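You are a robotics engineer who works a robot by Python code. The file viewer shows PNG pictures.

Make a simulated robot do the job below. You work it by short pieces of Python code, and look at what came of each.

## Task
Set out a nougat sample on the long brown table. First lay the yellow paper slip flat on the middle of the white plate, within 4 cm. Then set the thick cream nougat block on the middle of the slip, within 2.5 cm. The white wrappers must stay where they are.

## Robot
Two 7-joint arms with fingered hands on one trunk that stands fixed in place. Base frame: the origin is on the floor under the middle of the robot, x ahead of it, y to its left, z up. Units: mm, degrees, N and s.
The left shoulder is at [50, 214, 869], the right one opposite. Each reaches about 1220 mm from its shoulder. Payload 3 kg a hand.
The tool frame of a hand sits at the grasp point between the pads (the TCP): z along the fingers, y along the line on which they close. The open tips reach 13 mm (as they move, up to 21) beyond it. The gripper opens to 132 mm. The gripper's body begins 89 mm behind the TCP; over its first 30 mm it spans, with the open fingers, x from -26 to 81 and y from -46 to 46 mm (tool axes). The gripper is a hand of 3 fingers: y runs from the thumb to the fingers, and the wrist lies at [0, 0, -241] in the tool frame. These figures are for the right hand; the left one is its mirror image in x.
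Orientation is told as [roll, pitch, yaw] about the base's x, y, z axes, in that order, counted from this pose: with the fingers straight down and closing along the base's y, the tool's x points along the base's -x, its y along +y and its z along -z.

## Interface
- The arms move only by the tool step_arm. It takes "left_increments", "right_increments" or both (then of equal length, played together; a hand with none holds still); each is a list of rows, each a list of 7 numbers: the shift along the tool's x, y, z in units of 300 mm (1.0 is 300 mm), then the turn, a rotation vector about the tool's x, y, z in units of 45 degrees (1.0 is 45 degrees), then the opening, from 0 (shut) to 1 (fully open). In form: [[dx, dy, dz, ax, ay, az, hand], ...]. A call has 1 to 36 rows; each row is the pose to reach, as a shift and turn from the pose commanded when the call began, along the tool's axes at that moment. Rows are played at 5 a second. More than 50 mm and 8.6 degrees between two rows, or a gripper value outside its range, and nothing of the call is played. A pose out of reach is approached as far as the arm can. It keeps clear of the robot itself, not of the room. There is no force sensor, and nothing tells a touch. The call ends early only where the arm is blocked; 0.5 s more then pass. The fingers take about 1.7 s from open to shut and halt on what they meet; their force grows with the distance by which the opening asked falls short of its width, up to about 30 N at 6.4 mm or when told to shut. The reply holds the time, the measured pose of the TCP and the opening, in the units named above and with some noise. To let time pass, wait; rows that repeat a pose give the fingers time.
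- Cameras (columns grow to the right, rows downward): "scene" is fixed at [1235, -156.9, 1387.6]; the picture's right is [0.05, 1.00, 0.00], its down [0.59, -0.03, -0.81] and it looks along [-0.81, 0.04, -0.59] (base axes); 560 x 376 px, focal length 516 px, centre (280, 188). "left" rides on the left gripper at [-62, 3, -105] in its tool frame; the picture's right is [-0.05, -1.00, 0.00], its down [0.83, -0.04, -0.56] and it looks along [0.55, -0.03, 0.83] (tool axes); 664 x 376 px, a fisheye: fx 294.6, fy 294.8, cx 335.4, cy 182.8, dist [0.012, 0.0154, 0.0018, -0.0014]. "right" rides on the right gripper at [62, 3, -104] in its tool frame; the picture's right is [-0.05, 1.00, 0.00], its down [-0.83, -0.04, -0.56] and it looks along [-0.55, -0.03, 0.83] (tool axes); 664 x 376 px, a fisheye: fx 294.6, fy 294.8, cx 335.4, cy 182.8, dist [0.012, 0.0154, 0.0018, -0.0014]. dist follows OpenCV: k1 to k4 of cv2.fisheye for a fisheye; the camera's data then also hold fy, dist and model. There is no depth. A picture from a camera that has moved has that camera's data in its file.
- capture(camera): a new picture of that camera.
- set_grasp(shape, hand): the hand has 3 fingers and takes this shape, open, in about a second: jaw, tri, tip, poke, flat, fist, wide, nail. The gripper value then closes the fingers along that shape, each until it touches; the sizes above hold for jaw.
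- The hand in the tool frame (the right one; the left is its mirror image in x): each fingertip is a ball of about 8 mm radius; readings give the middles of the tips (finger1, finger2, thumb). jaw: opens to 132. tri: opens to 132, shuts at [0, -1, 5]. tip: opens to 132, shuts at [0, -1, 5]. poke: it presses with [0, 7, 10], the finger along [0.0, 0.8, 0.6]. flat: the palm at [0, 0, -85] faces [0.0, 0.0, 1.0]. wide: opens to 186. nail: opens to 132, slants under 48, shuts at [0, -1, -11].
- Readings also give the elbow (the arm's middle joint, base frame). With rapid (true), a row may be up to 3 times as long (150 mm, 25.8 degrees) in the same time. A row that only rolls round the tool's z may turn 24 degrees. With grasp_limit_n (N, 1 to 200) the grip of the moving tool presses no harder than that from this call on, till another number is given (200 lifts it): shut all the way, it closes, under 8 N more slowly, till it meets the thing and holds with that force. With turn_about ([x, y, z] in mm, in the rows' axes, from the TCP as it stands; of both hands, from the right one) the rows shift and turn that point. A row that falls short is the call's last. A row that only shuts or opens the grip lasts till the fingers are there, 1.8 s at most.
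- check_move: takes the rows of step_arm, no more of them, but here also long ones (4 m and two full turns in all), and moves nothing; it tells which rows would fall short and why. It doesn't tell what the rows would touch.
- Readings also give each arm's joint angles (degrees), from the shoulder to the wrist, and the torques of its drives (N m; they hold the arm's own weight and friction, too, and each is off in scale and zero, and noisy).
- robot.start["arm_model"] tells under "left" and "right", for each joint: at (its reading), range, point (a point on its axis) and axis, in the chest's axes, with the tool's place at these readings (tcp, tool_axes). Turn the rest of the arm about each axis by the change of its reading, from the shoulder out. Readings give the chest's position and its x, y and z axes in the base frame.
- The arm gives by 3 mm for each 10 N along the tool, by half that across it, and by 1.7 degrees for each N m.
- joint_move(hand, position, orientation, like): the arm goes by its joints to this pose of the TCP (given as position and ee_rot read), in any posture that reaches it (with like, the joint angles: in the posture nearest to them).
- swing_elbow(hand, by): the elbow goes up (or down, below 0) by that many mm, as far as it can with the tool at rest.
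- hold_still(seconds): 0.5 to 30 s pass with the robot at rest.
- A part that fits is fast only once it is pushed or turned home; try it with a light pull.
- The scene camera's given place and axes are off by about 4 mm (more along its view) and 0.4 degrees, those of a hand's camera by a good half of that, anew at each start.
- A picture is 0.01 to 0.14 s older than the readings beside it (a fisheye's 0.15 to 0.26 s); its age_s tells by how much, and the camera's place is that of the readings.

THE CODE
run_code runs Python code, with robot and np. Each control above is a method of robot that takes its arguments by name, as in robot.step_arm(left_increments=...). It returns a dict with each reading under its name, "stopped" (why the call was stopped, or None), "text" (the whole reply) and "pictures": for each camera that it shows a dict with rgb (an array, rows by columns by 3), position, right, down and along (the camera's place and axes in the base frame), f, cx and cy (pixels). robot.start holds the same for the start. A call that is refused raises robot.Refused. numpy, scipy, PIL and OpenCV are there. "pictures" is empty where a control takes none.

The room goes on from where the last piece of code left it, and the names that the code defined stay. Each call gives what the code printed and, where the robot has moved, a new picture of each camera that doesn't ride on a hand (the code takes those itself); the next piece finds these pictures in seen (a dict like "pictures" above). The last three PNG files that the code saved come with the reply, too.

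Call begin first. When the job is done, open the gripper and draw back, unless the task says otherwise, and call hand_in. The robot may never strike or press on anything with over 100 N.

Request:
begin()

```text
The code runs in /workdir/runs/start0.
time: 0.0
left_position: [667.7, 164.8, 977.2]
left_ee_rot: [0.0, 0.0, -36.2]
left_width: 132.2
left_shape: jaw
left_fingertips: [[-11.4, 73.6, 5.0], [11.0, 74.3, 5.2], [-0.2, -75.5, 4.4]]
left_joint angles: [-4.1, 12.1, -0.4, 16.3, 0.7, 26.2, 58.2]
left_joint torques: [-0.57, -19.94, -0.29, -5.22, 0.0, -0.14, 0.15]
left_elbow: [438.0, 184.0, 1359.7]
right_position: [670.5, -409.9, 986.8]
right_ee_rot: [0.0, -0.1, -36.2]
right_width: 131.7
right_shape: jaw
right_fingertips: [[12.5, 72.9, 5.0], [-12.2, 74.2, 5.2], [0.6, -75.0, 3.7]]
right_joint angles: [15.6, 13.8, 1.4, 13.3, -2.1, 28.4, -71.1]
right_joint torques: [0.9, -17.07, -1.14, -2.68, 0.12, -0.01, -0.34]
right_elbow: [443.0, -341.0, 1348.2]
chest position: [0.7, 0.2, 953.6]
chest axes: [[1.0, 0.0, 0.0], [0.0, 1.0, 0.0], [0.0, 0.0, 1.0]]
at 0 s; pictures: scene
```

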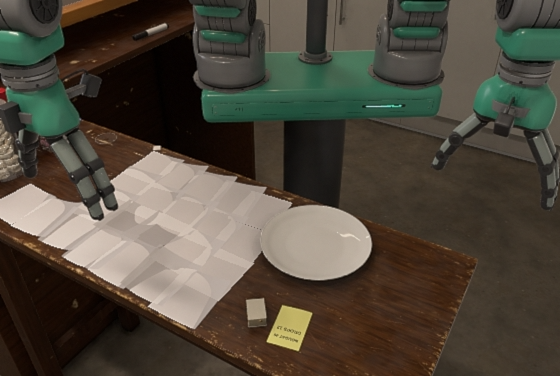

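```python
from PIL import Image
import cv2, json
print({k:(v if k not in('pictures',) else None) for k,v in robot.start.items()})
for c in ['scene','left','right']:
    r=robot.capture(camera=c)
    p=r['pictures'][c]
    print(c,{k:v for k,v in p.items() if k!='rgb'})
    im=Image.fromarray(p['rgb']); im=im.resize((im.width*2,im.height*2),Image.LANCZOS); im.save(f'{c}.png')
```

```text
{'stopped': None, 'text': 'time: 0.0\nleft_position: [667.7, 164.8, 977.2]\nleft_ee_rot: [0.0, 0.0, -36.2]\nleft_width: 132.2\nleft_shape: jaw\nleft_fingertips: [[-11.4, 73.6, 5.0], [11.0, 74.3, 5.2], [-0.2, -75.5, 4.4]]\nleft_joint angles: [-4.1, 12.1, -0.4, 16.3, 0.7, 26.2, 58.2]\nleft_joint torques: [-0.57, -19.94, -0.29, -5.22, 0.0, -0.14, 0.15]\nleft_elbow: [438.0, 184.0, 1359.7]\nright_position: [670.5, -409.9, 986.8]\nright_ee_rot: [0.0, -0.1, -36.2]\nright_width: 131.7\nright_shape: jaw\nright_fingertips: [[12.5, 72.9, 5.0], [-12.2, 74.2, 5.2], [0.6, -75.0, 3.7]]\nright_joint angles: [15.6, 13.8, 1.4, 13.3, -2.1, 28.4, -71.1]\nright_joint torques: [0.9, -17.07, -1.14, -2.68, 0.12, -0.01, -0.34]\nright_elbow: [443.0, -341.0, 1348.2]\nchest position: [0.7, 0.2, 953.6]\nchest axes: [[1.0, 0.0, 0.0], [0.0, 1.0, 0.0], [0.0, 0.0, 1.0]]', 'time': 0.0, 'left_position': [667.7, 164.8, 977.2], 'left_ee_rot': [0.0, 0.0, -36.2], 'left_width': 132.2, 'left_shape': 'jaw', 'left_fingertips': [[-11.4, 73.6, 5.0], [11.0, 74.3, 5.2], [-0.2, -75.5, 4.4]], 'left_joint angles': [-4.1, 12.1, -0.4, 16.3, 0.7, 26.2, 58.2], 'left_joint torques': [-0.57, -19.94, -0.29, -5.22, 0.0, -0.14, 0.15], 'left_elbow': [438.0, 184.0, 1359.7], 'right_position': [670.5, -409.9, 986.8], 'right_ee_rot': [0.0, -0.1, -36.2], 'right_width': 131.7, 'right_shape': 'jaw', 'right_fingertips': [[12.5, 72.9, 5.0], [-12.2, 74.2,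 5.2], [0.6, -75.0, 3.7]], 'right_joint angles': [15.6, 13.8, 1.4, 13.3, -2.1, 28.4, -71.1], 'right_joint torques': [0.9, -17.07, -1.14, -2.68, 0.12, -0.01, -0.34], 'right_elbow': [443.0, -341.0, 1348.2], 'chest position': [0.7, 0.2, 953.6], 'chest axes': [[1.0, 0.0, 0.0], [0.0, 1.0, 0.0], [0.0, 0.0, 1.0]], 'pictures': None, 'arm_model': {'left': {'at': [-4.09, 12.06, -0.4, 16.33, 0.66, 26.17, 58.22], 'range': [[-141.0, 141.0], [-24.0, 37.0], [-36.0, 36.0], [-17.0, 37.0], [-164.0, 164.0], [-39.0, 39.0], [-172.0, 172.0]], 'point': [[50.0, 213.8, -85.0], [96.7, 210.4, 143.2], [185.9, 203.5, 265.5], [435.9, 182.0, 406.5], [509.9, 176.2, 391.4], [667.0, 164.1, 264.0], [667.0, 164.1, 204.0]], 'axis': [[0.0, 0.0, 1.0], [0.2141, 2.9924, 0.0], [-1.6102, 0.1152, 1.1807], [0.318, 3.9871, 0.0447], [-0.977, 0.0757, 0.1994], [0.2317, 2.991, -0.0003], [0.0002, 0.0001, 1.0]], 'slides': [False, False, False, False, False, False, False], 'tcp': [666.9, 164.1, 22.7], 'tool_axes': [[-0.8068, 0.5908, 0.0001], [0.5908, 0.8068, -0.0002], [-0.0002, -0.0001, -1.0]]}, 'right': {'at': [15.63, 13.82, 1.41, 13.34, -2.12, 28.38, -71.11], 'range': [[-141.0, 141.0], [-24.0, 37.0], [-36.0, 36.0], [-17.0, 37.0], [-164.0, 164.0], [-39.0, 39.0], [-172.0, 172.0]], 'point': [[50.0, -213.7, -85.0], [101.3, -228.1, 140.7], [197.4, -256.9, 254.2], [441.3, -339.2, 393.8], [513.4, -361.7, 387.4], [670.6, -410.7, 273.8], [670.6, -410.7, 213.8]], 'axis': [[0.0, 0.0, -1.0], [0.8081, 2.8891, 0.0], [1.4433, -0.4037, -1.3244], [1.2018, 3.8123, 0.1477], [0.9513, -0.2966, -0.0844], [0.893, 2.864, 0.0001], [0.0004, -0.0001, -1.0]], 'slides': [False, False, False, False, False, False, False], 'tcp': [670.7, -410.7, 32.4], 'tool_axes': [[-0.8068, 0.5908, -0.0004], [0.5908, 0.8068, 0.0002], [0.0004, -0.0001, -1.0]]}}}
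scene {'position': array([1235. , -156.9, 1387.6]), 'right': array([0.0474, 0.9989, 0.    ]), 'down': array([ 0.5897, -0.028 , -0.8072]), 'along': array([-0.8063,  0.0382, -0.5903]), 'f': 516.5, 'cx': 280.0, 'cy': 188.0, 'age_s': 0.024}
left {'position': array([ 718.9,  130.4, 1080.4]), 'right': array([-5.485e-01, -8.361e-01, -5.000e-04]), 'down': array([-0.695 ,  0.4555,  0.5563]), 'along': array([-0.4649,  0.3055, -0.831 ]), 'f': 294.6, 'cx': 335.4, 'cy': 182.8, 'fy': 294.8, 'dist': array([ 0.012 ,  0.0154,  0.0018, -0.0014]), 'model': 'fisheye', 'age_s': 0.235}
right {'position': array([ 622. , -370.9, 1092.7]), 'right': array([0.631 , 0.7758, 0.0019]), 'down': array([ 0.6446, -0.5255,  0.5553]), 'along': array([ 0.4317, -0.3492, -0.8317]), 'f': 294.6, 'cx': 335.4, 'cy': 182.8, 'fy': 294.8, 'dist': array([ 0.012 ,  0.0154,  0.0018, -0.0014]), 'model': 'fisheye', 'age_s': 0.225}
at 0 s; pictures: scene.png, left.png, right.png
```

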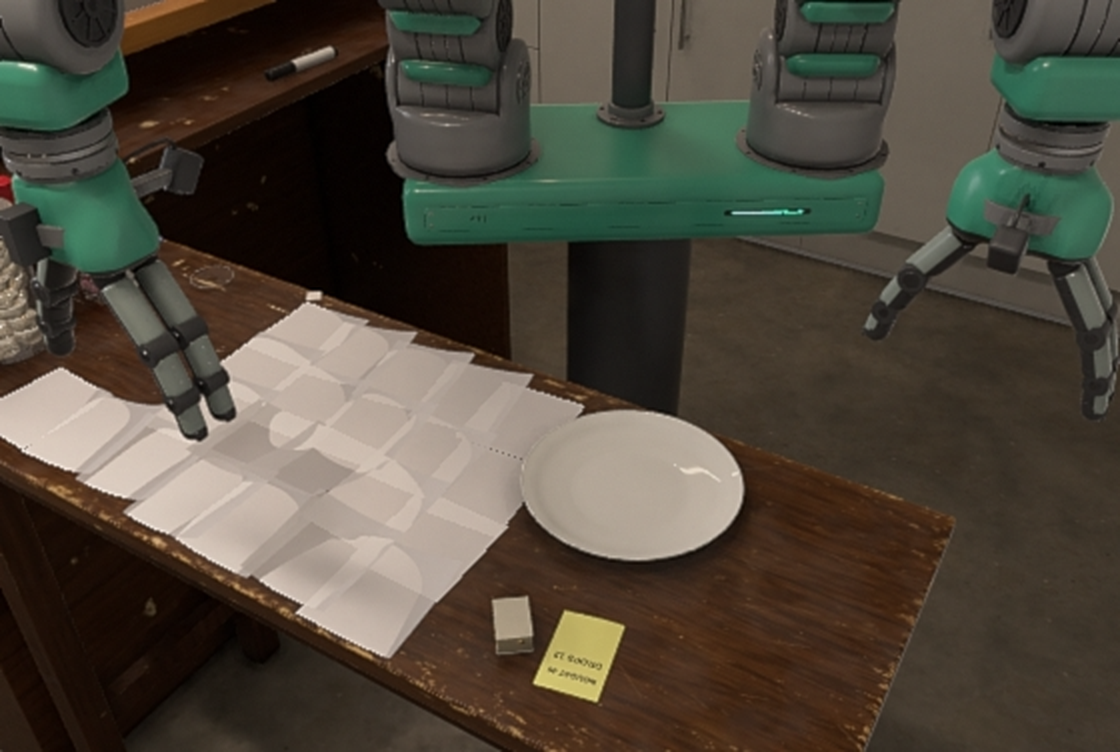

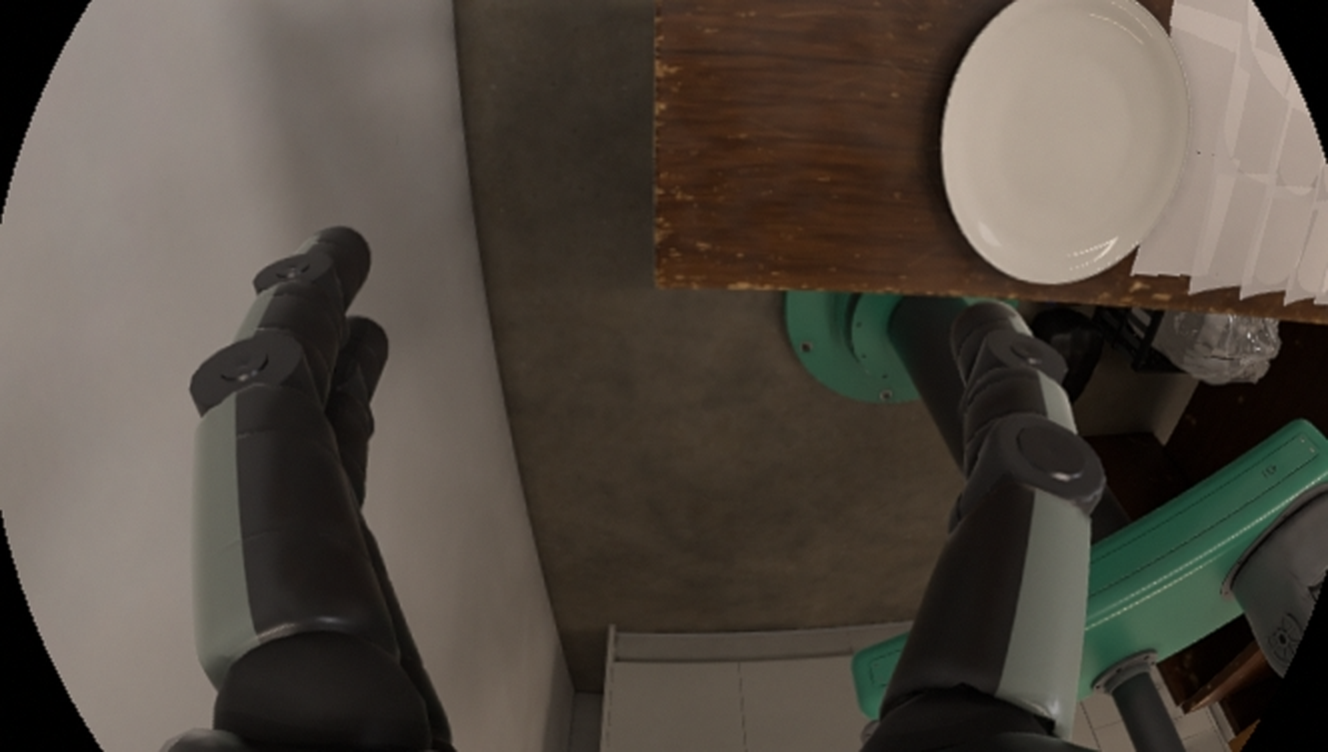

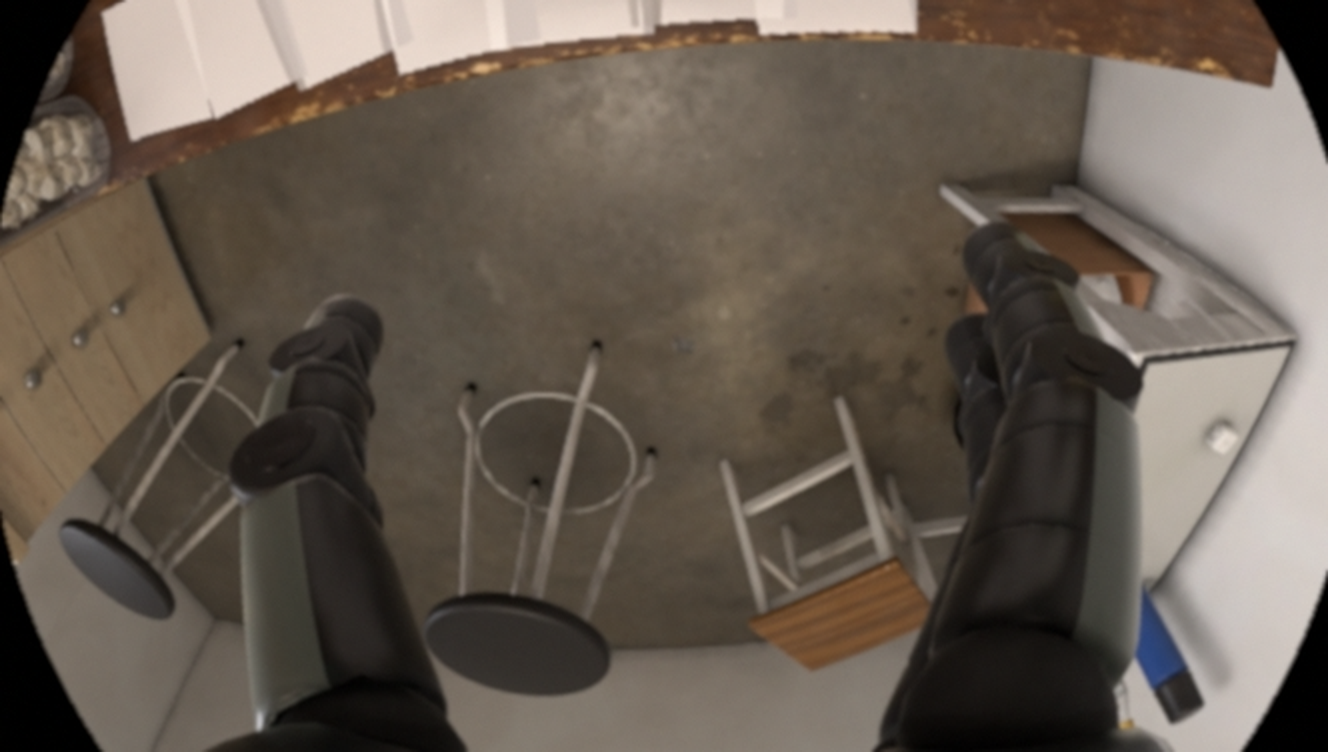

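```python
from scipy.spatial.transform import Rotation as Rot
def ray(p,u,v):
    if p.get('model')=='fisheye':
        K=np.array([[p['f'],0,p['cx']],[0,p['fy'],p['cy']],[0,0,1.]])
        xd=(u-p['cx'])/p['f']; yd=(v-p['cy'])/p['fy']; td=np.hypot(xd,yd); k=p['dist']; t=td
        for _ in range(20):
            f=t*(1+k[0]*t**2+k[1]*t**4+k[2]*t**6+k[3]*t**8)-td
            df=1+3*k[0]*t**2+5*k[1]*t**4+7*k[2]*t**6+9*k[3]*t**8
            t-=f/df
        s=np.sin(t)/max(td,1e-9)
        d=np.array([xd*s,yd*s,np.cos(t)])
    else:
        d=np.array([(u-p['cx'])/p['f'],(v-p['cy'])/p['f'],1.])
    w=d[0]*np.array(p['right'])+d[1]*np.array(p['down'])+d[2]*np.array(p['along'])
    return np.array(p['position'],float),w/np.linalg.norm(w)
def proj(p,X):
    X=np.atleast_2d(np.array(X,float))-np.array(p['position'])
    x=X@np.array(p['right']);y=X@np.array(p['down']);z=X@np.array(p['along'])
    if p.get('model')=='fisheye':
        r=np.hypot(x,y); t=np.arctan2(r,z);k=p['dist']
        td=t*(1+k[0]*t**2+k[1]*t**4+k[2]*t**6+k[3]*t**8)
        s=td/np.maximum(r,1e-9)
        return np.stack([p['cx']+p['f']*x*s,p['cy']+p['fy']*y*s],1)
    return np.stack([p['cx']+p['f']*x/z,p['cy']+p['f']*y/z],1)
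def onz(p,u,v,z):
    o,d=ray(p,u,v); return o+d*(z-o[2])/d[2]
def tri(obs):
    A=np.zeros((3,3));b=np.zeros(3);R=[]
    for p,u,v in obs:
        o,d=ray(p,u,v);M=np.eye(3)-np.outer(d,d);A+=M;b+=M@o;R.append((o,M))
    X=np.linalg.solve(A,b)
    return X,[round(float(np.linalg.norm(M@(X-o))),1) for o,M in R]
def cap(c): return robot.capture(camera=c)['pictures'][c]
def save(p,name,s=2,box=None):
    im=Image.fromarray(p['rgb'])
    if box: im=im.crop(box)
    im.resize((int(im.width*s),int(im.height*s)),Image.BICUBIC).save(name)
np.set_printoptions(precision=1,suppress=True)
S0=cap('scene');L0=cap('left');R0=cap('right')
print(tri([(S0,477.5,259.5),(L0,327.5,143.5)]))
print(tri([(S0,194,328),(R0,458.5,15.5)]))
save(S0,'a.png',6,(220,270,340,376))
save(S0,'b.png',6,(240,190,390,300))
```

```text
(array([584. , 228.9, 740.1]), [2.0, 2.0])
(array([ 712.9, -261.5,  744.7]), [3.8, 3.8])
at 0 s; pictures: a.png, b.png
```

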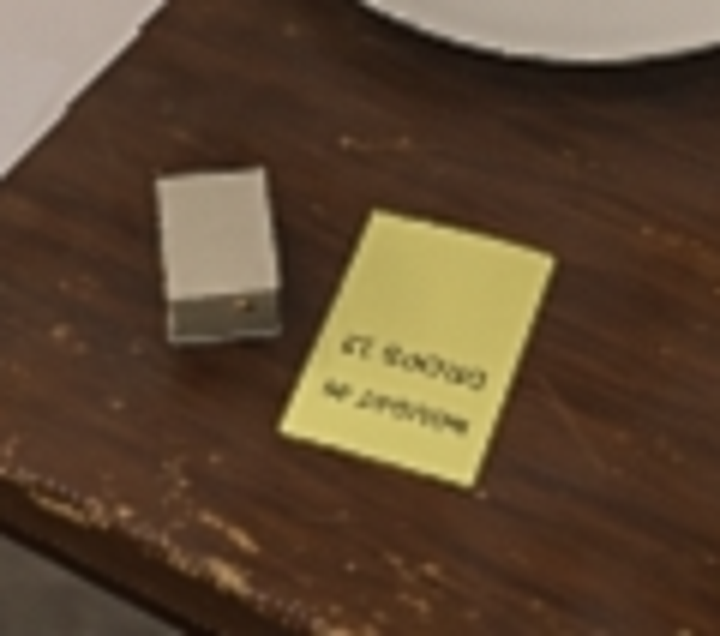

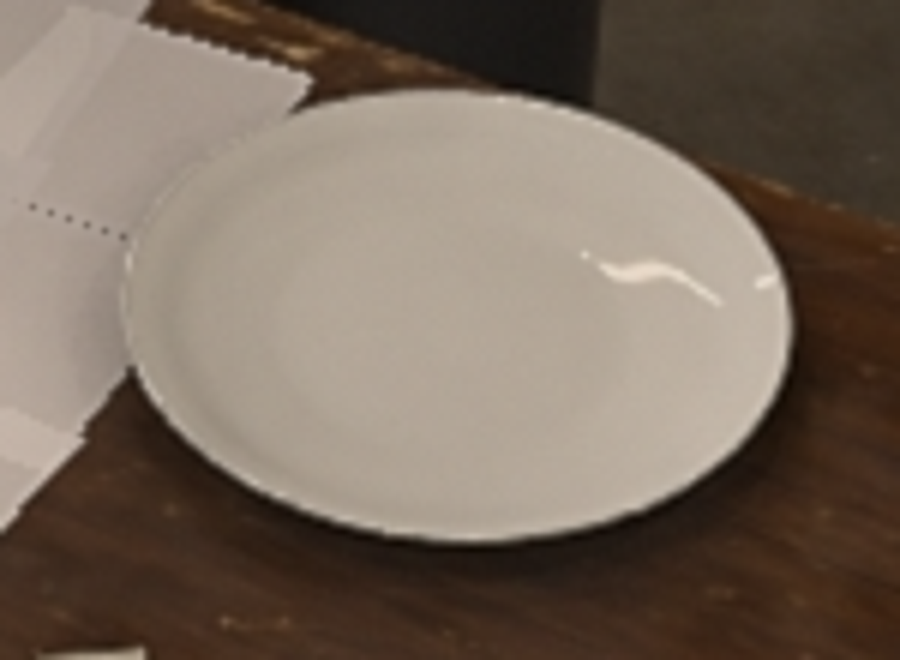

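```python
ZT=742
sl=[(220+x/6-.5,270+y/6-.5) for x,y in [(373,209),(556,258),(474,488),(278,432)]]
P=np.array([onz(S0,u,v,ZT) for u,v in sl]);print(P,P.mean(0),[np.linalg.norm(P[i]-P[i-1]) for i in range(4)])
bl=[(220+x/6-.5,270+y/6-.5) for x,y in [(156,177),(265,168),(277,289),(167,300)]]
for h in (15,20,25):
    B=np.array([onz(S0,u,v,ZT+h) for u,v in bl]);print(h,B,B.mean(0))
print([onz(S0,220+x/6-.5,270+y/6-.5,ZT) for x,y in [(170,343),(280,335)]])
pl=[(240+x/6-.5,190+y/6-.5) for x,y in [(122,300),(793,325),(450,89),(470,541)]]
print(np.array([onz(S0,u,v,ZT+22) for u,v in pl]))
print('far edge',np.array([onz(S0,u/2,v/2,ZT) for u,v in [(0,463),(200,563),(380,668),(530,750)]]))
print('end edge',np.array([onz(S0,u/2,v/2,ZT) for u,v in [(955,519),(866,750)]]))
print('near edge',np.array([onz(S0,u/2,v/2,ZT) for u,v in [(955,519),(745,443),(510,360),(170,242)]]))
print(onz(R0,639,42,ZT),onz(R0,545,28,ZT),onz(R0,400,20,ZT))
```

```text
[[ 672.  -127.5  742. ]
 [ 691.1  -79.9  742. ]
 [ 762.2 -107.1  742. ]
 [ 743.3 -155.   742. ]] [ 717.1 -117.4  742. ] [np.float64(76.35816124532158), np.float64(51.37142694813058), np.float64(76.10411047646026), np.float64(51.46693550599714)]
15 [[ 671.3 -185.4  757. ]
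 [ 669.5 -156.3  757. ]
 [ 710.5 -154.2  757. ]
 [ 712.7 -182.3  757. ]] [ 691.  -169.6  757. ]
20 [[ 675.8 -185.2  762. ]
 [ 674.  -156.3  762. ]
 [ 714.6 -154.2  762. ]
 [ 716.8 -182.1  762. ]] [ 695.3 -169.5  762. ]
25 [[ 680.2 -185.   767. ]
 [ 678.5 -156.3  767. ]
 [ 718.8 -154.2  767. ]
 [ 721.  -181.9  767. ]] [ 699.6 -169.4  767. ]
[array([ 714.3, -182.1,  742. ]), array([ 713. , -153.7,  742. ])]
[[ 538.4 -160.2  764. ]
 [ 558.9   38.7  764. ]
 [ 440.6  -51.5  764. ]
 [ 641.5  -66.4  764. ]]
far edge [[ 467.7 -652.8  742. ]
 [ 607.2 -433.   742. ]
 [ 724.  -270.3  742. ]
 [ 800.4 -157.6  742. ]]
end edge [[585.3 225.9 742. ]
 [811.6  80.1 742. ]]
near edge [[ 585.3  225.9  742. ]
 [ 472.    59.4  742. ]
 [ 321.3 -167.8  742. ]
 [  37.5 -602.7  742. ]]
[900.3  25.2 742. ] [ 788.6 -153.2  742. ] [ 677.5 -320.2  742. ]
at 0 s; pictures: none, as the robot has not moved
```

```python
RB=np.diag([-1.,1,-1])
def Rof(rpy): return Rot.from_euler('xyz',rpy,degrees=True).as_matrix()@RB
def rpy_of(R): return Rot.from_matrix(R@RB.T).as_euler('xyz',degrees=True)
cmd={h:[np.array(robot.start[h+'_position'],float),Rof(robot.start[h+'_ee_rot']),1.0] for h in('left','right')}
cmd['left'][0]=np.array([667.5,164.4,976.6]);cmd['right'][0]=np.array([671.,-410.3,986.4])
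last=robot.start
def mkrows(h,pos=None,R=None,g=None,step=30,astep=6,n=None,hold=0):
    p0,R0_,g0=cmd[h]
    pos=p0 if pos is None else np.array(pos,float); R=R0_ if R is None else R; g=g0 if g is None else g
    d=R0_.T@(pos-p0); rv=np.degrees(Rot.from_matrix(R0_.T@R).as_rotvec())
    if n is None: n=int(max(1,np.ceil(np.linalg.norm(d)/step),np.ceil(np.linalg.norm(rv)/astep)))
    rows=[list(d*i/n/300)+list(rv*i/n/45)+[g0+(g-g0)*i/n] for i in range(1,n+1)]
    rows+= [rows[-1]]*hold
    return [[float(x) for x in r] for r in rows],pos,R,g
def rep(r,h):
    print(h,'t',r['time'],'pos',r[h+'_position'],'rot',r[h+'_ee_rot'],'w',r[h+'_width'],'err',np.array(r[h+'_position'])-cmd[h][0],'stop',r['stopped'])
def go(h,pos=None,R=None,g=None,step=30,astep=6,n=None,hold=0,quiet=False,**kw):
    global last
    rows,pos,R,g=mkrows(h,pos,R,g,step,astep,n,hold)
    assert len(rows)<=36,len(rows)
    r=robot.step_arm(**{h+'_increments':rows},**kw)
    cmd[h]=[pos.copy(),R.copy(),g]; last=r
    if r['stopped']: print(r['text'])
    if not quiet: rep(r,h)
    return r
def chk(h,pos=None,R=None,g=None):
    rows,*_=mkrows(h,pos,R,g,step=60,astep=12)
    return robot.check_move(**{h+'_increments':rows})['text']
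print(chk('left',[740,-100,900]))
r=go('left',[740,-100,900])
print(r['text'])
robot.hold_still(seconds=0.5)
L1=cap('left');save(L1,'left.png')
```

```text
every row is in reach
left fingertips at the last pose, as now bent (base frame): [[793.0, -48.0, 895.0], [773.0, -34.0, 895.0], [695.0, -161.0, 896.0]]
left t 2.5 pos [739.3, -101.6, 898.3] rot [0.0, 0.1, -36.2] w 132.2 err [-0.7 -1.6 -1.7] stop None
time: 2.5
left_position: [739.3, -101.6, 898.3]
left_ee_rot: [0.0, 0.1, -36.2]
left_width: 132.2
left_shape: jaw
left_fingertips: [[-11.4, 73.6, 5.0], [11.0, 74.3, 5.2], [-0.2, -75.5, 4.4]]
left_joint angles: [-14.3, 22.5, -6.7, 3.6, 5.1, 32.4, 81.2]
left_joint torques: [0.17, -22.58, 1.11, -9.06, 0.07, 0.56, 0.11]
left_elbow: [519.2, 13.3, 1219.6]
right_position: [670.5, -409.9, 986.8]
right_ee_rot: [0.0, -0.2, -36.2]
right_width: 131.7
right_shape: jaw
right_fingertips: [[12.5, 72.9, 5.0], [-12.2, 74.2, 5.2], [0.6, -75.0, 3.7]]
right_joint angles: [15.6, 13.8, 1.4, 13.3, -2.1, 28.4, -71.1]
right_joint torques: [0.62, -17.47, -0.9, -2.68, 0.18, -0.07, -0.35]
right_elbow: [443.0, -341.0, 1348.2]
left joints allow a turn about the tool's z of: [260.0, -100.0]
chest position: [0.7, 0.2, 953.6]
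chest axes: [[1.0, 0.0, 0.0], [0.0, 1.0, 0.0], [0.0, 0.0, 1.0]]
at 3 s; pictures: scene, left.png
```

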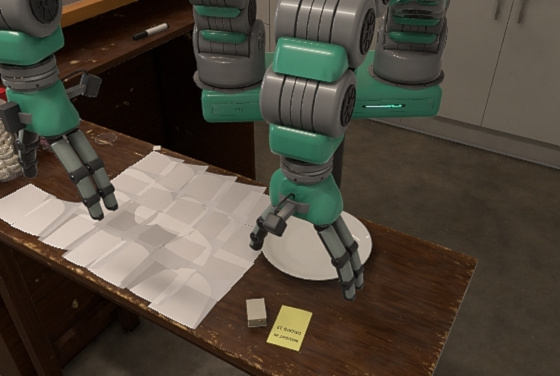

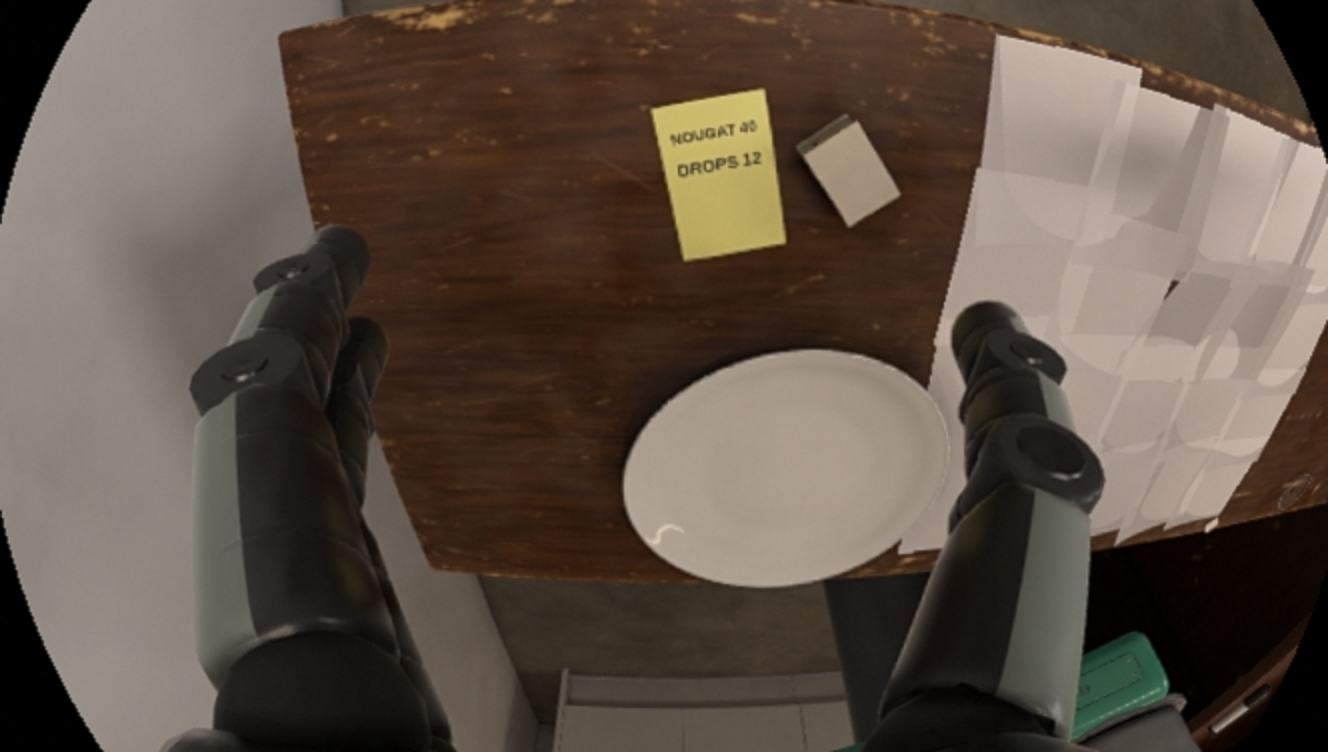

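```python
def ymask(p):
    a=p['rgb'].astype(float)
    return (a[...,1]-a[...,2]-0.6*np.maximum(a[...,0]-a[...,1]-8,0))
def slipquad(p,z=None):
    s=ymask(p)
    big=cv2.resize(s.astype(np.float32),None,fx=4,fy=4,interpolation=cv2.INTER_LINEAR)
    thr=0.5*np.percentile(s[s>45],60) if (s>45).any() else 40
    m=(big>thr+3).astype(np.uint8)
    cs,_=cv2.findContours(m,cv2.RETR_EXTERNAL,cv2.CHAIN_APPROX_NONE)
    c=max(cs,key=cv2.contourArea)[:,0,:].astype(float)
    c=(c+.5)/4-.5
    W=np.array([onz(p,u,v,ZT if z is None else z) for u,v in c])[:,:2]
    rect=cv2.minAreaRect(W.astype(np.float32)); box=cv2.boxPoints(rect)
    lines=[]
    for i in range(4):
        a,b=box[i],box[(i+1)%4];L=np.linalg.norm(b-a);t=(b-a)/L;nn=np.array([-t[1],t[0]])
        s_=(W-a)@t;d=(W-a)@nn;sel=(s_>.15*L)&(s_<.85*L)&(abs(d)<5)
        if sel.sum()<5: lines.append((a,t));continue
        q=W[sel];mu=q.mean(0);t=np.linalg.svd(q-mu,full_matrices=False)[2][0];lines.append((mu,t))
    C=[]
    for i in range(4):
        (a,t),(b,u)=lines[i-1],lines[i];k=np.linalg.solve(np.stack([t,-u],1),b-a);C.append(a+t*k[0])
    C=np.array(C);mu=C.mean(0);o=np.argsort(np.arctan2(*(C-mu).T[::-1]));C=C[o]
    C=np.c_[C,np.full(4,ZT if z is None else z)]
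    return C,proj(p,C)
views=[L1]
for pos in ([790,-50,860],[770,-160,850],[760,-110,810]):
    go('left',pos);robot.hold_still(seconds=0.6);views.append(cap('left'))
Q=[slipquad(v) for v in views]
for C,uv in Q: print(C[:,:2].ravel(),C.mean(0))
for i in range(4): print(tri([(v,*q[1][i]) for v,q in zip(views,Q)]))
print(slipquad(S0)[0])
save(views[1],'a.png');save(views[2],'b.png');save(views[3],'left.png')
```

```text
left t 4.1 pos [787.4, -50.0, 859.6] rot [-0.1, 0.0, -36.2] w 132.2 err [-2.6  0.  -0.4] stop None
left t 5.9 pos [775.3, -122.8, 853.2] rot [0.0, 0.0, -36.2] w 132.2 err [ 5.3 37.2  3.2] stop None
left t 7.8 pos [762.9, -73.6, 813.4] rot [0.0, -0.1, -36.2] w 132.2 err [ 2.9 36.4  3.4] stop None
[ 674.5 -124.1  744.  -152.4  762.8 -105.7  692.6  -77.8] [ 718.5 -115.   742. ]
[ 676.9 -122.3  745.7 -150.6  764.5 -104.   694.4  -76.3] [ 720.4 -113.3  742. ]
[ 675.9 -124.3  745.1 -152.4  763.8 -106.1  693.5  -78.3] [ 719.6 -115.3  742. ]
[ 676.4 -123.8  745.3 -151.8  764.  -105.3  694.1  -78.1] [ 719.9 -114.7  742. ]
(array([ 672. , -123.8,  736.2]), [0.2, 0.6, 0.4, 0.6])
(array([ 743.2, -152.6,  736.7]), [0.2, 0.4, 0.3, 0.5])
(array([ 762.2, -104.9,  735.9]), [0.2, 0.3, 0.3, 0.3])
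(array([690.4, -76.6, 736.5]), [0.1, 0.5, 0.3, 0.6])
[[ 672.  -126.9  742. ]
 [ 743.3 -155.4  742. ]
 [ 762.5 -107.4  742. ]
 [ 689.8  -79.2  742. ]]
at 8 s; pictures: scene, a.png, b.png, left.png
```

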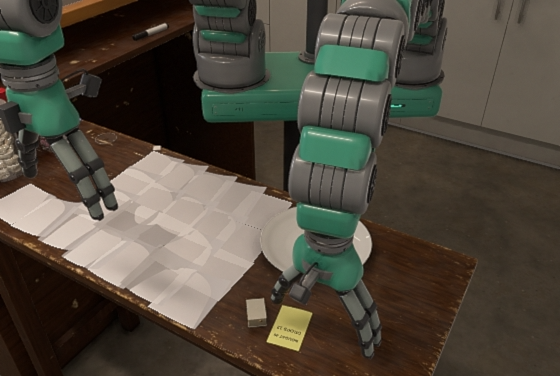

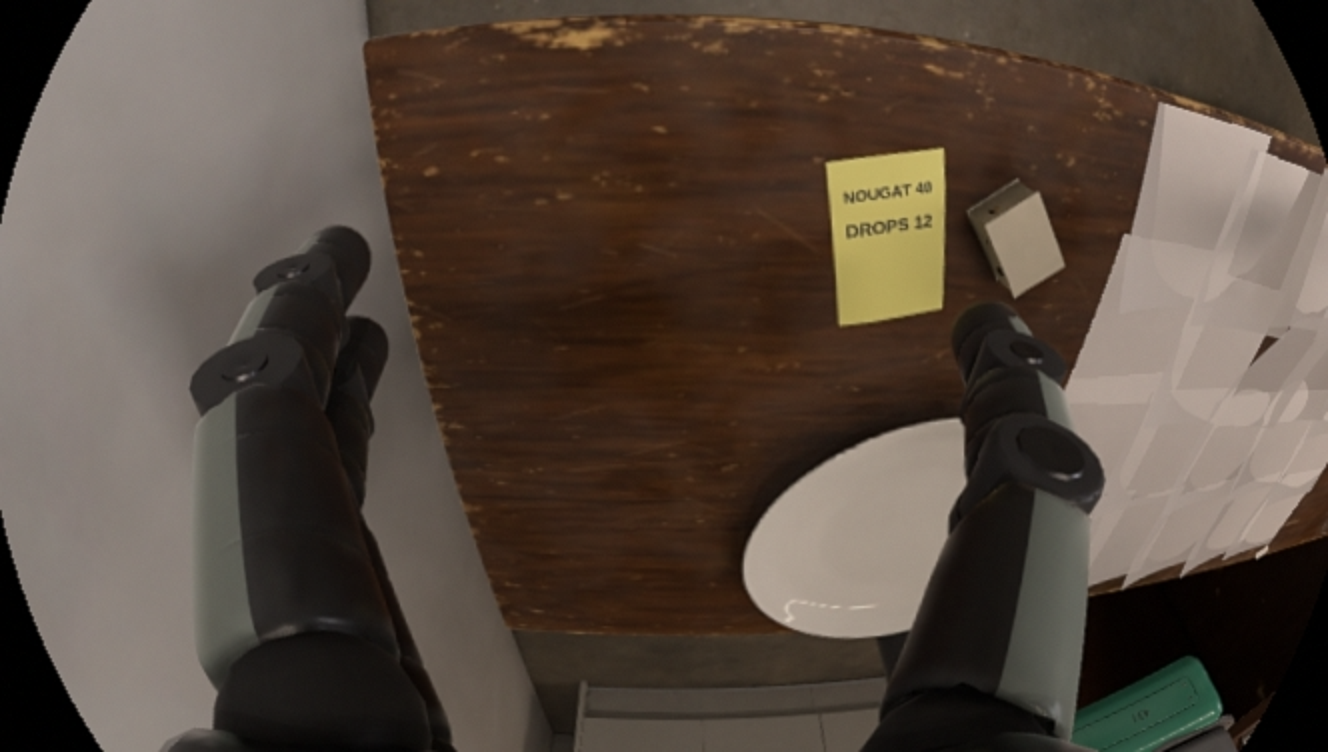

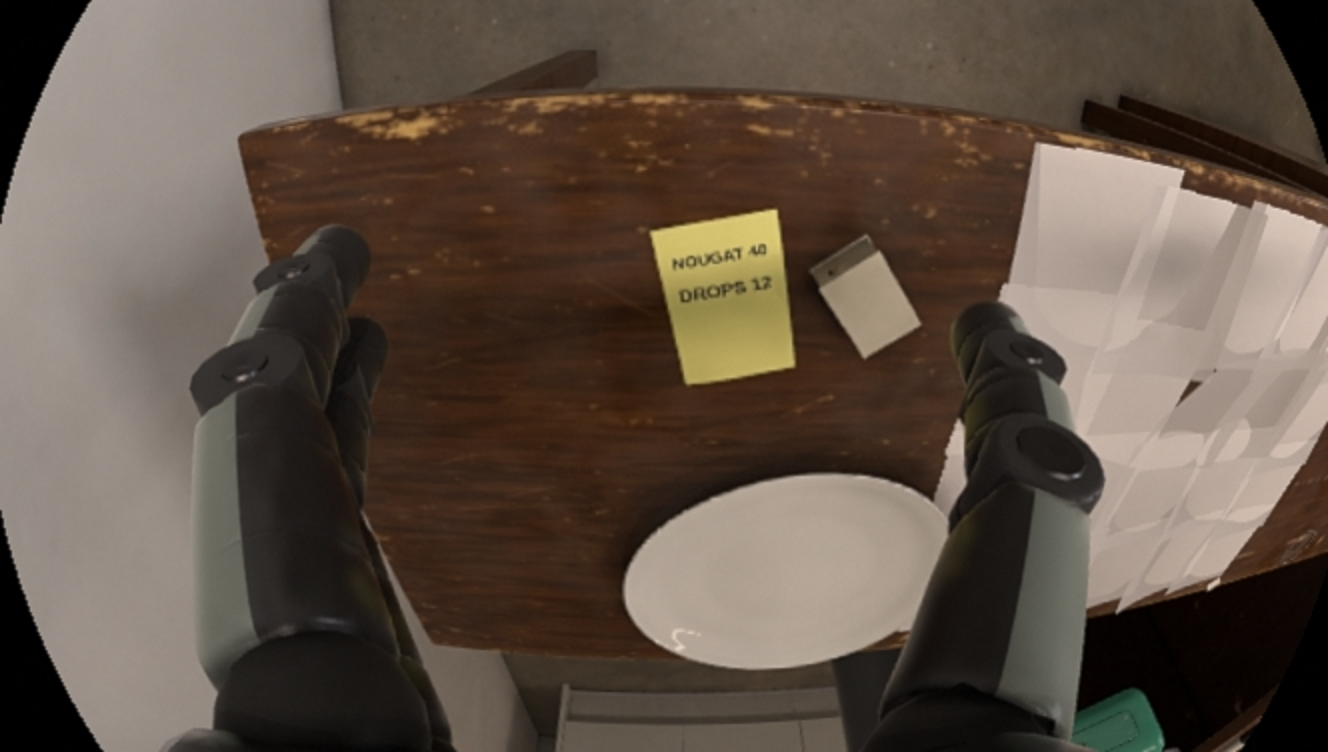

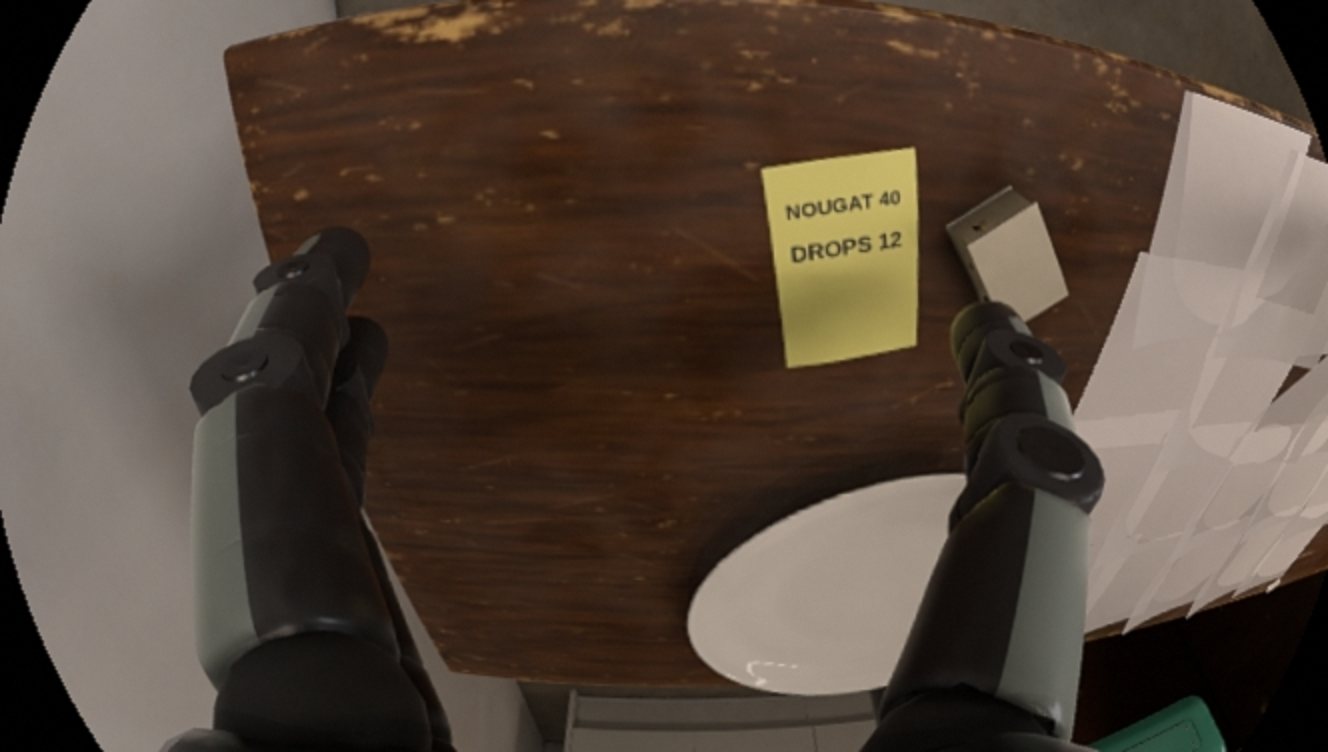

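```python
print(last['text'])
def sync(h):
    global last
    last=robot.hold_still(seconds=0.5)
    cmd[h][0]=np.array(last[h+'_position'],float);cmd[h][1]=Rof(last[h+'_ee_rot'])
sync('left')
print(chk('left',[770,-160,850]))
ZT=736
H=lambda x,y:(x/2-.25,y/2-.25)
print('corner far',tri([(views[0],*H(279,35)),(views[1],*H(365,44)),(views[2],*H(238,135)),(views[3],*H(224,52))]))
print('corner near',tri([(views[0],*H(429,570)),(views[1],*H(509,630)),(views[2],*H(433,644)),(views[3],*H(449,671)),(L0,*H(655,287))]))
print('wrapper',tri([(views[0],*H(997,35)),(views[1],*H(1161,102)),(views[2],*H(1036,143)),(views[3],*H(1186,92))]))
for pts in ([(803,156),(982,229),(820,288),(968,245)],[(855,120),(1038,191),(877,248),(1035,201)],[(900,195),(1065,265),(921,324),(1068,296)]):
    print('block',tri([(v,*H(*q)) for v,q in zip(views,pts)]))
print('block',tri([(v,*H(*q)) for v,q in zip(views,[(851,227),(1014,297),(866,358)])]))
for v in views:
    a=v['rgb'].astype(float)
    m=((a.min(2)>105)).astype(np.uint8)
    # plate rim: radial search
    c=proj(v,[543,-59,750])[0];pts=[]
    for th in np.radians(np.arange(0,360,6)):
        rr=np.arange(10,130,.25);uu=c[0]+rr*np.cos(th);vv=c[1]+rr*np.sin(th)
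        g=cv2.remap(a[...,2].astype(np.float32),uu[None].astype(np.float32),vv[None].astype(np.float32),cv2.INTER_LINEAR)[0]
        k=np.argmax(g<75)
        if k>0: pts.append((uu[k],vv[k]))
    v['rim']=pts
from scipy.optimize import least_squares
def res(x):
    return np.concatenate([[np.linalg.norm(onz(v,u,w,x[2])[:2]-x[:2])-x[3] for u,w in v['rim']] for v in views])
f=least_squares(res,[543,-59,758,100],loss='cauchy',f_scale=.7);print('plate',f.x,np.median(abs(f.fun)))
```

```text
time: 7.8
left_position: [762.9, -73.6, 813.4]
left_ee_rot: [0.0, -0.1, -36.2]
left_width: 132.2
left_shape: jaw
left_fingertips: [[-11.4, 73.6, 5.0], [11.0, 74.3, 5.2], [-0.2, -75.5, 4.4]]
left_joint angles: [-23.9, 24.0, 1.4, 5.5, -0.8, 28.6, 75.1]
left_joint torques: [-0.22, -23.21, -0.73, -4.24, -0.11, -0.19, 0.15]
left_elbow: [537.5, 14.2, 1169.2]
right_position: [670.5, -410.0, 986.8]
right_ee_rot: [0.0, -0.1, -36.2]
right_width: 131.7
right_shape: jaw
right_fingertips: [[12.5, 72.9, 5.0], [-12.2, 74.2, 5.2], [0.6, -75.0, 3.7]]
right_joint angles: [15.6, 13.8, 1.4, 13.3, -2.1, 28.4, -71.1]
right_joint torques: [1.03, -17.22, -1.18, -2.7, 0.07, 0.02, -0.3]
right_elbow: [443.0, -341.0, 1348.2]
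left joints allow a turn about the tool's z of: [250.0, -100.0]
chest position: [0.7, 0.2, 953.6]
chest axes: [[1.0, 0.0, 0.0], [0.0, 1.0, 0.0], [0.0, 0.0, 1.0]]
left hand would fall short: row 2 (row 2: joint 6 at its end (1 is at the shoulder); short by 21.0 mm and 0.0 degrees; no clear posture reaches the last pose from here; it does with the tool turned by [2.0, -15.0, 0.0] degrees about the base axes)
left fingertips at the last pose, as now bent (base frame): [[825.0, -107.0, 844.0], [805.0, -92.0, 844.0], [727.0, -220.0, 845.0]]
corner far (array([908.5,  18. , 732.7]), [0.4, 0.7, 0.4, 0.3])
corner near (array([584. , 231.7, 736.9]), [2.1, 1.7, 1.2, 1.2, 0.0])
wrapper (array([ 715.5, -263.3,  741. ]), [0.7, 0.6, 0.6, 0.4])
block (array([ 711. , -151.6,  752.5]), [0.3, 1.6, 0.2, 1.4])
block (array([ 715.2, -179.1,  755.1]), [0.4, 0.3, 0.6, 0.5])
block (array([ 673.7, -182.6,  754.7]), [0.4, 0.7, 0.2, 0.6])
block (array([ 669.4, -155.1,  751. ]), [0.4, 0.5, 0.6])
plate [536.2 -55.1 755.9 102.1] 0.47712445571080053
at 9 s; pictures: scene
```

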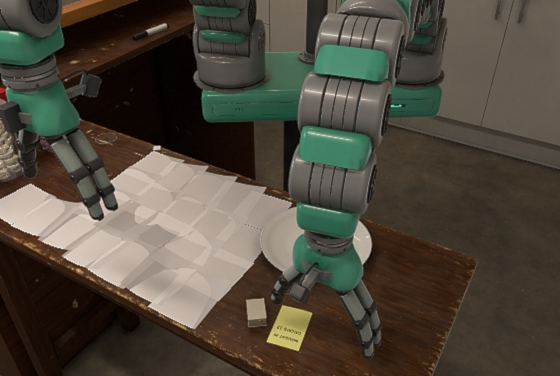

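```python
def line(P):
    P=np.array(P)[:,:2];mu=P.mean(0);t=np.linalg.svd(P-mu)[2][0];n=np.array([-t[1],t[0]])
    if n@mu<0:n=-n
    return np.round(n,3).tolist(),round(float(n@mu),1),np.round((P-mu)@n,1)
W=[onz(L0,*H(x,y),0) for x,y in [(456,20),(462,130),(490,320),(530,510),(572,690)]];print('wall',np.array(W),line(W))
E=[onz(views[1],*H(x,y),ZT) for x,y in [(366,50),(381,170),(404,290),(440,420),(475,530),(508,625)]]
E+=[onz(L0,*H(x,y),ZT) for x,y in [(657,10),(654,150),(655,280)]]
print('end',np.array(E),line(E))
F=[onz(views[2],*H(x,y),ZT) for x,y in [(250,133),(400,104),(600,92),(800,98),(1000,122)]]
print('far',np.array(F),line(F))
N=[onz(L0,*H(x,y),ZT) for x,y in [(660,288),(790,291),(950,297),(1100,305)]]
print('near',np.array(N),line(N))
save(S0,'a.png',6,(0,40,130,230))
save(S0,'b.png',4,(100,240,500,376))
```

```text
wall [[  944.6   441.7     0. ]
 [  775.4   563.8     0. ]
 [  429.9   789.9     0. ]
 [  -71.2  1116.2     0. ]
 [-1023.8  1772.5     0. ]] ([0.558, 0.83], 895.0, array([-1.2,  5.7,  0.3, -8.8,  3.9]))
end [[904.8  18.1 736. ]
 [863.1  47.1 736. ]
 [816.   78.7 736. ]
 [752.1 119.  736. ]
 [679.  166.5 736. ]
 [586.6 228.5 736. ]
 [726.3 135.2 736. ]
 [659.  182.1 736. ]
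 [587.8 229.2 736. ]] ([0.551, 0.834], 514.3, array([-0.5,  0.7,  1.1, -0.5, -1.1, -0.3, -1.2,  0.8,  0.9]))
far [[ 903.5    9.3  736. ]
 [ 863.   -55.3  736. ]
 [ 818.1 -120.6  736. ]
 [ 776.7 -181.6  736. ]
 [ 729.3 -252.2  736. ]] ([0.831, -0.556], 746.6, array([-1. ,  1.3,  0.3, -0.2, -0.3]))
near [[581.3 229.7 736. ]
 [533.1 158.9 736. ]
 [467.8  61.5 736. ]
 [389.9 -56.1 736. ]] ([0.831, -0.556], 355.0, array([ 0.4, -0.3, -0.4,  0.3]))
at 9 s; pictures: a.png, b.png
```

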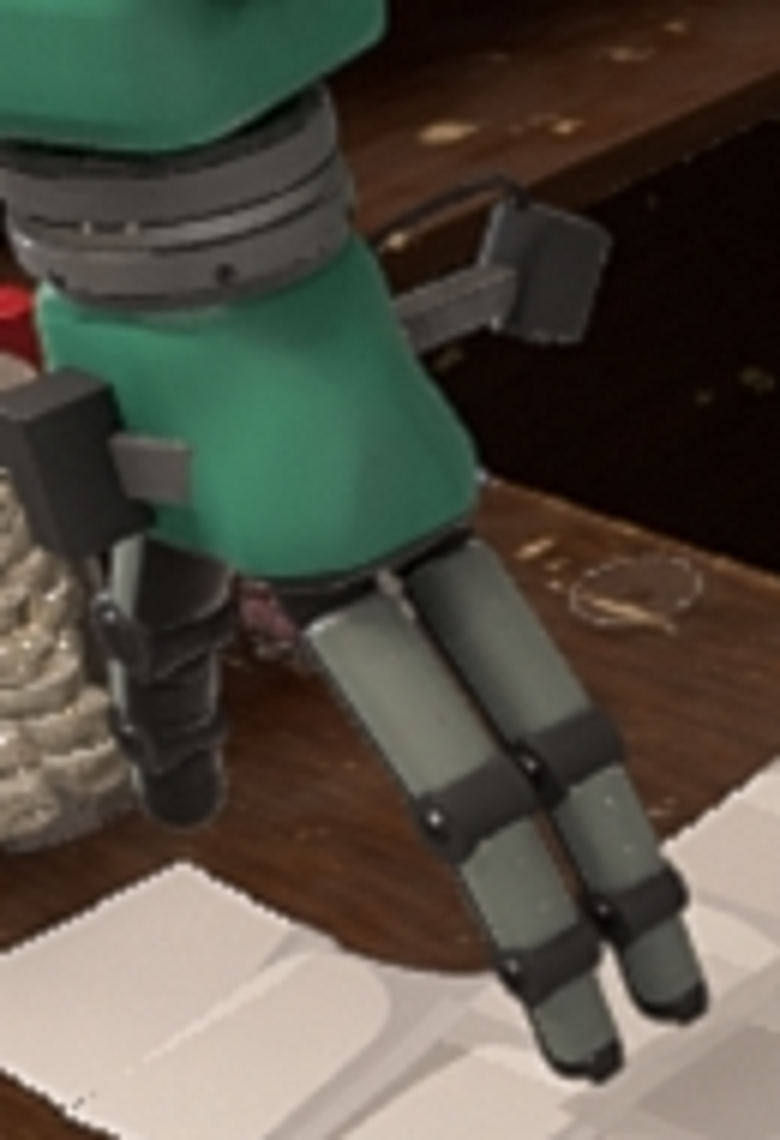

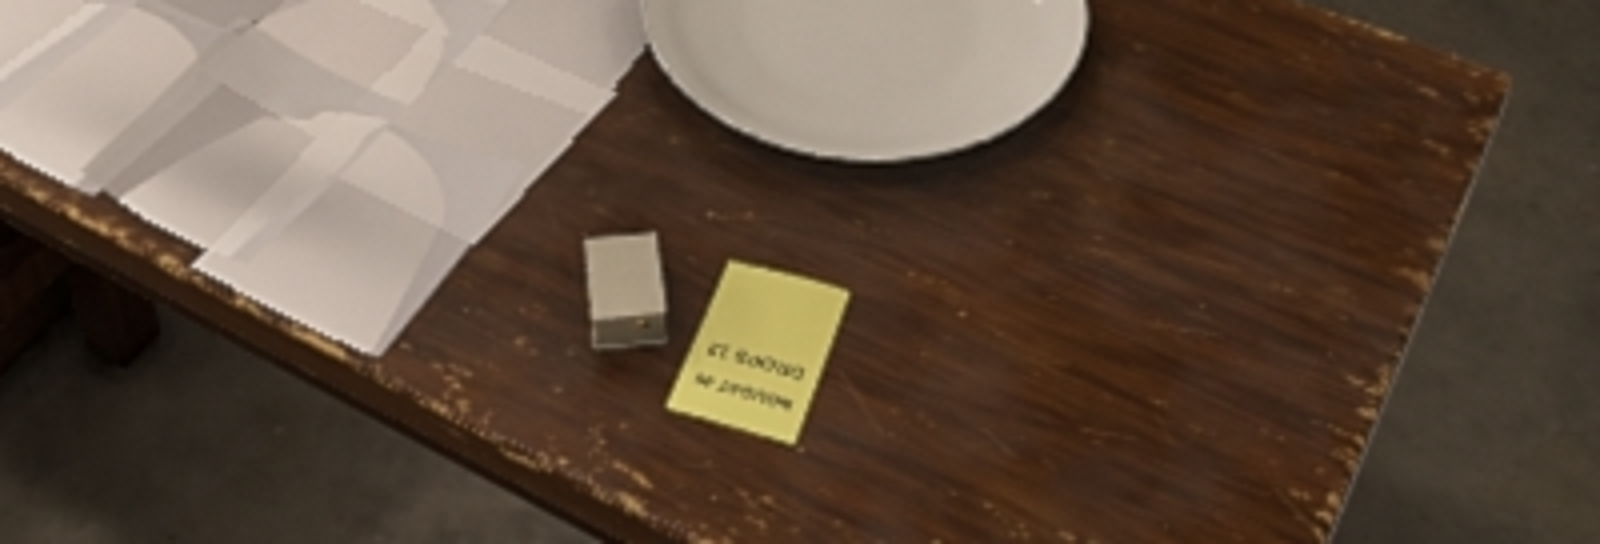

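```python
def go(h,pos=None,R=None,g=None,step=30,astep=6,n=None,hold=0,quiet=False,**kw):
    global last
    rows,pos,R,g=mkrows(h,pos,R,g,step,astep,n,hold)
    assert len(rows)<=36,len(rows)
    r=robot.step_arm(**{h+'_increments':rows},**kw)
    cmd[h]=[pos.copy(),R.copy(),g]; last=r
    if r['stopped'] or 'short' in r['text']:
        print(r['text']); raise RuntimeError('stopped or short')
    if not quiet: rep(r,h)
    return r
NE=np.array([0.553,0.833,0]);DE=514.5;NF=np.array([0.833,-0.553,0]);UP=np.array([0,0,1.])
def Rside(a,tilt,thumb_up=True):
    a=np.radians(a);t=np.radians(tilt)
    z=np.array([np.cos(a)*np.cos(t),np.sin(a)*np.cos(t),-np.sin(t)])
    y=-np.array([np.cos(a)*np.sin(t),np.sin(a)*np.sin(t),np.cos(t)])
    if not thumb_up:y=-y
    return np.stack([np.cross(y,z),y,z],1)
go('left',[720,-20,860])
for s in (420,480,560):
    for a in (-124,-110,-100,-90):
        p=NE*(DE+18)+NF*s+UP*736
        print(s,a,p,chk('left',p,Rside(a,0)).split('\n')[0])
for sh in ('tip','tri','jaw'):
    r=robot.set_grasp(shape=sh,hand='left');cmd['left'][2]=1.0
    for g in (0.25,0.0):
        r=go('left',g=g,n=1,quiet=True,grasp_limit_n=5);r=robot.hold_still(seconds=1.5)
        print(sh,g,r['left_width'],r['left_fingertips'])
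    save(cap('left'),sh+'.png',1.5)
```

```text
left t 10.0 pos [720.5, -20.0, 858.7] rot [0.0, -0.2, -36.3] w 132.2 err [ 0.5  0.  -1.3] stop None
420 -124 [644.3 211.3 736. ] left hand would fall short: row 6, 7, 8 (row 6: joint 6 at its end (1 is at the shoulder); short by 26.0 mm and 9.0 degrees; no clear posture reaches the last pose from here; it does with the tool turned by [18.0, -12.0, 21.0] degrees about the base axes)
420 -110 [644.3 211.3 736. ] left hand would fall short: row 7, 8 (row 7: joint 6 at its end (1 is at the shoulder); short by 5.0 mm and 2.0 degrees; no clear posture reaches the last pose from here; it does with the tool turned by [14.0, -5.0, 0.0] degrees about the base axes)
420 -100 [644.3 211.3 736. ] every row is in reach
420 -90 [644.3 211.3 736. ] every row is in reach
480 -124 [694.3 178.1 736. ] left hand would fall short: row 5, 6, 7, 8 (row 5: joint 6 at its end (1 is at the shoulder); short by 8.0 mm and 3.0 degrees; no clear posture reaches the last pose from here; it does with the tool turned by [18.0, -12.0, 21.0] degrees about the base axes)
480 -110 [694.3 178.1 736. ] left hand would fall short: row 7, 8 (row 7: joint 6 at its end (1 is at the shoulder); short by 22.0 mm and 9.0 degrees; no clear posture reaches the last pose from here; it does with the tool turned by [10.0, -4.0, 11.0] degrees about the base axes)
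480 -100 [694.3 178.1 736. ] every row is in reach
480 -90 [694.3 178.1 736. ] every row is in reach
560 -124 [761.  133.9 736. ] left hand would fall short: row 4, 5, 6, 7, 8 (row 4: joint 6 at its end (1 is at the shoulder); short by 5.0 mm and 2.0 degrees; no clear posture reaches the last pose from here)
560 -110 [761.  133.9 736. ] left hand would fall short: row 6, 7, 8 (row 6: joint 6 at its end (1 is at the shoulder); short by 22.0 mm and 10.0 degrees; no clear posture reaches the last pose from here; it does with the tool turned by [20.0, -7.0, 21.0] degrees about the base axes)
560 -100 [761.  133.9 736. ] left hand would fall short: row 7, 8 (row 7: joint 2, 6 at its end (1 is at the shoulder); short by 7.0 mm and 3.0 degrees; no clear posture reaches the last pose from here; it does with the tool turned by [10.0, -2.0, 11.0] degrees about the base axes)
560 -90 [761.  133.9 736. ] every row is in reach
tip 0.25 32.1 [[-11.9, 24.5, 6.5], [12.4, 23.9, 5.8], [-0.6, -25.8, 4.1]]
tip 0.0 0.0 [[-11.9, 4.3, 5.2], [11.7, 5.1, 5.6], [0.3, -4.8, 4.6]]
tri 0.25 34.3 [[-11.6, 25.9, 4.5], [11.4, 24.8, 5.3], [0.3, -25.4, 3.8]]
tri 0.0 0.2 [[-12.0, 3.8, 4.0], [12.5, 2.3, 5.0], [0.0, -6.3, 3.8]]
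jaw 0.25 34.2 [[-12.3, 23.8, 4.8], [11.9, 24.2, 5.1], [-0.1, -26.2, 3.6]]
jaw 0.0 0.1 [[-12.7, 4.8, 4.6], [12.2, 4.9, 5.0], [0.7, -3.2, 3.0]]
at 35 s; pictures: scene, tip.png, tri.png, jaw.png
```

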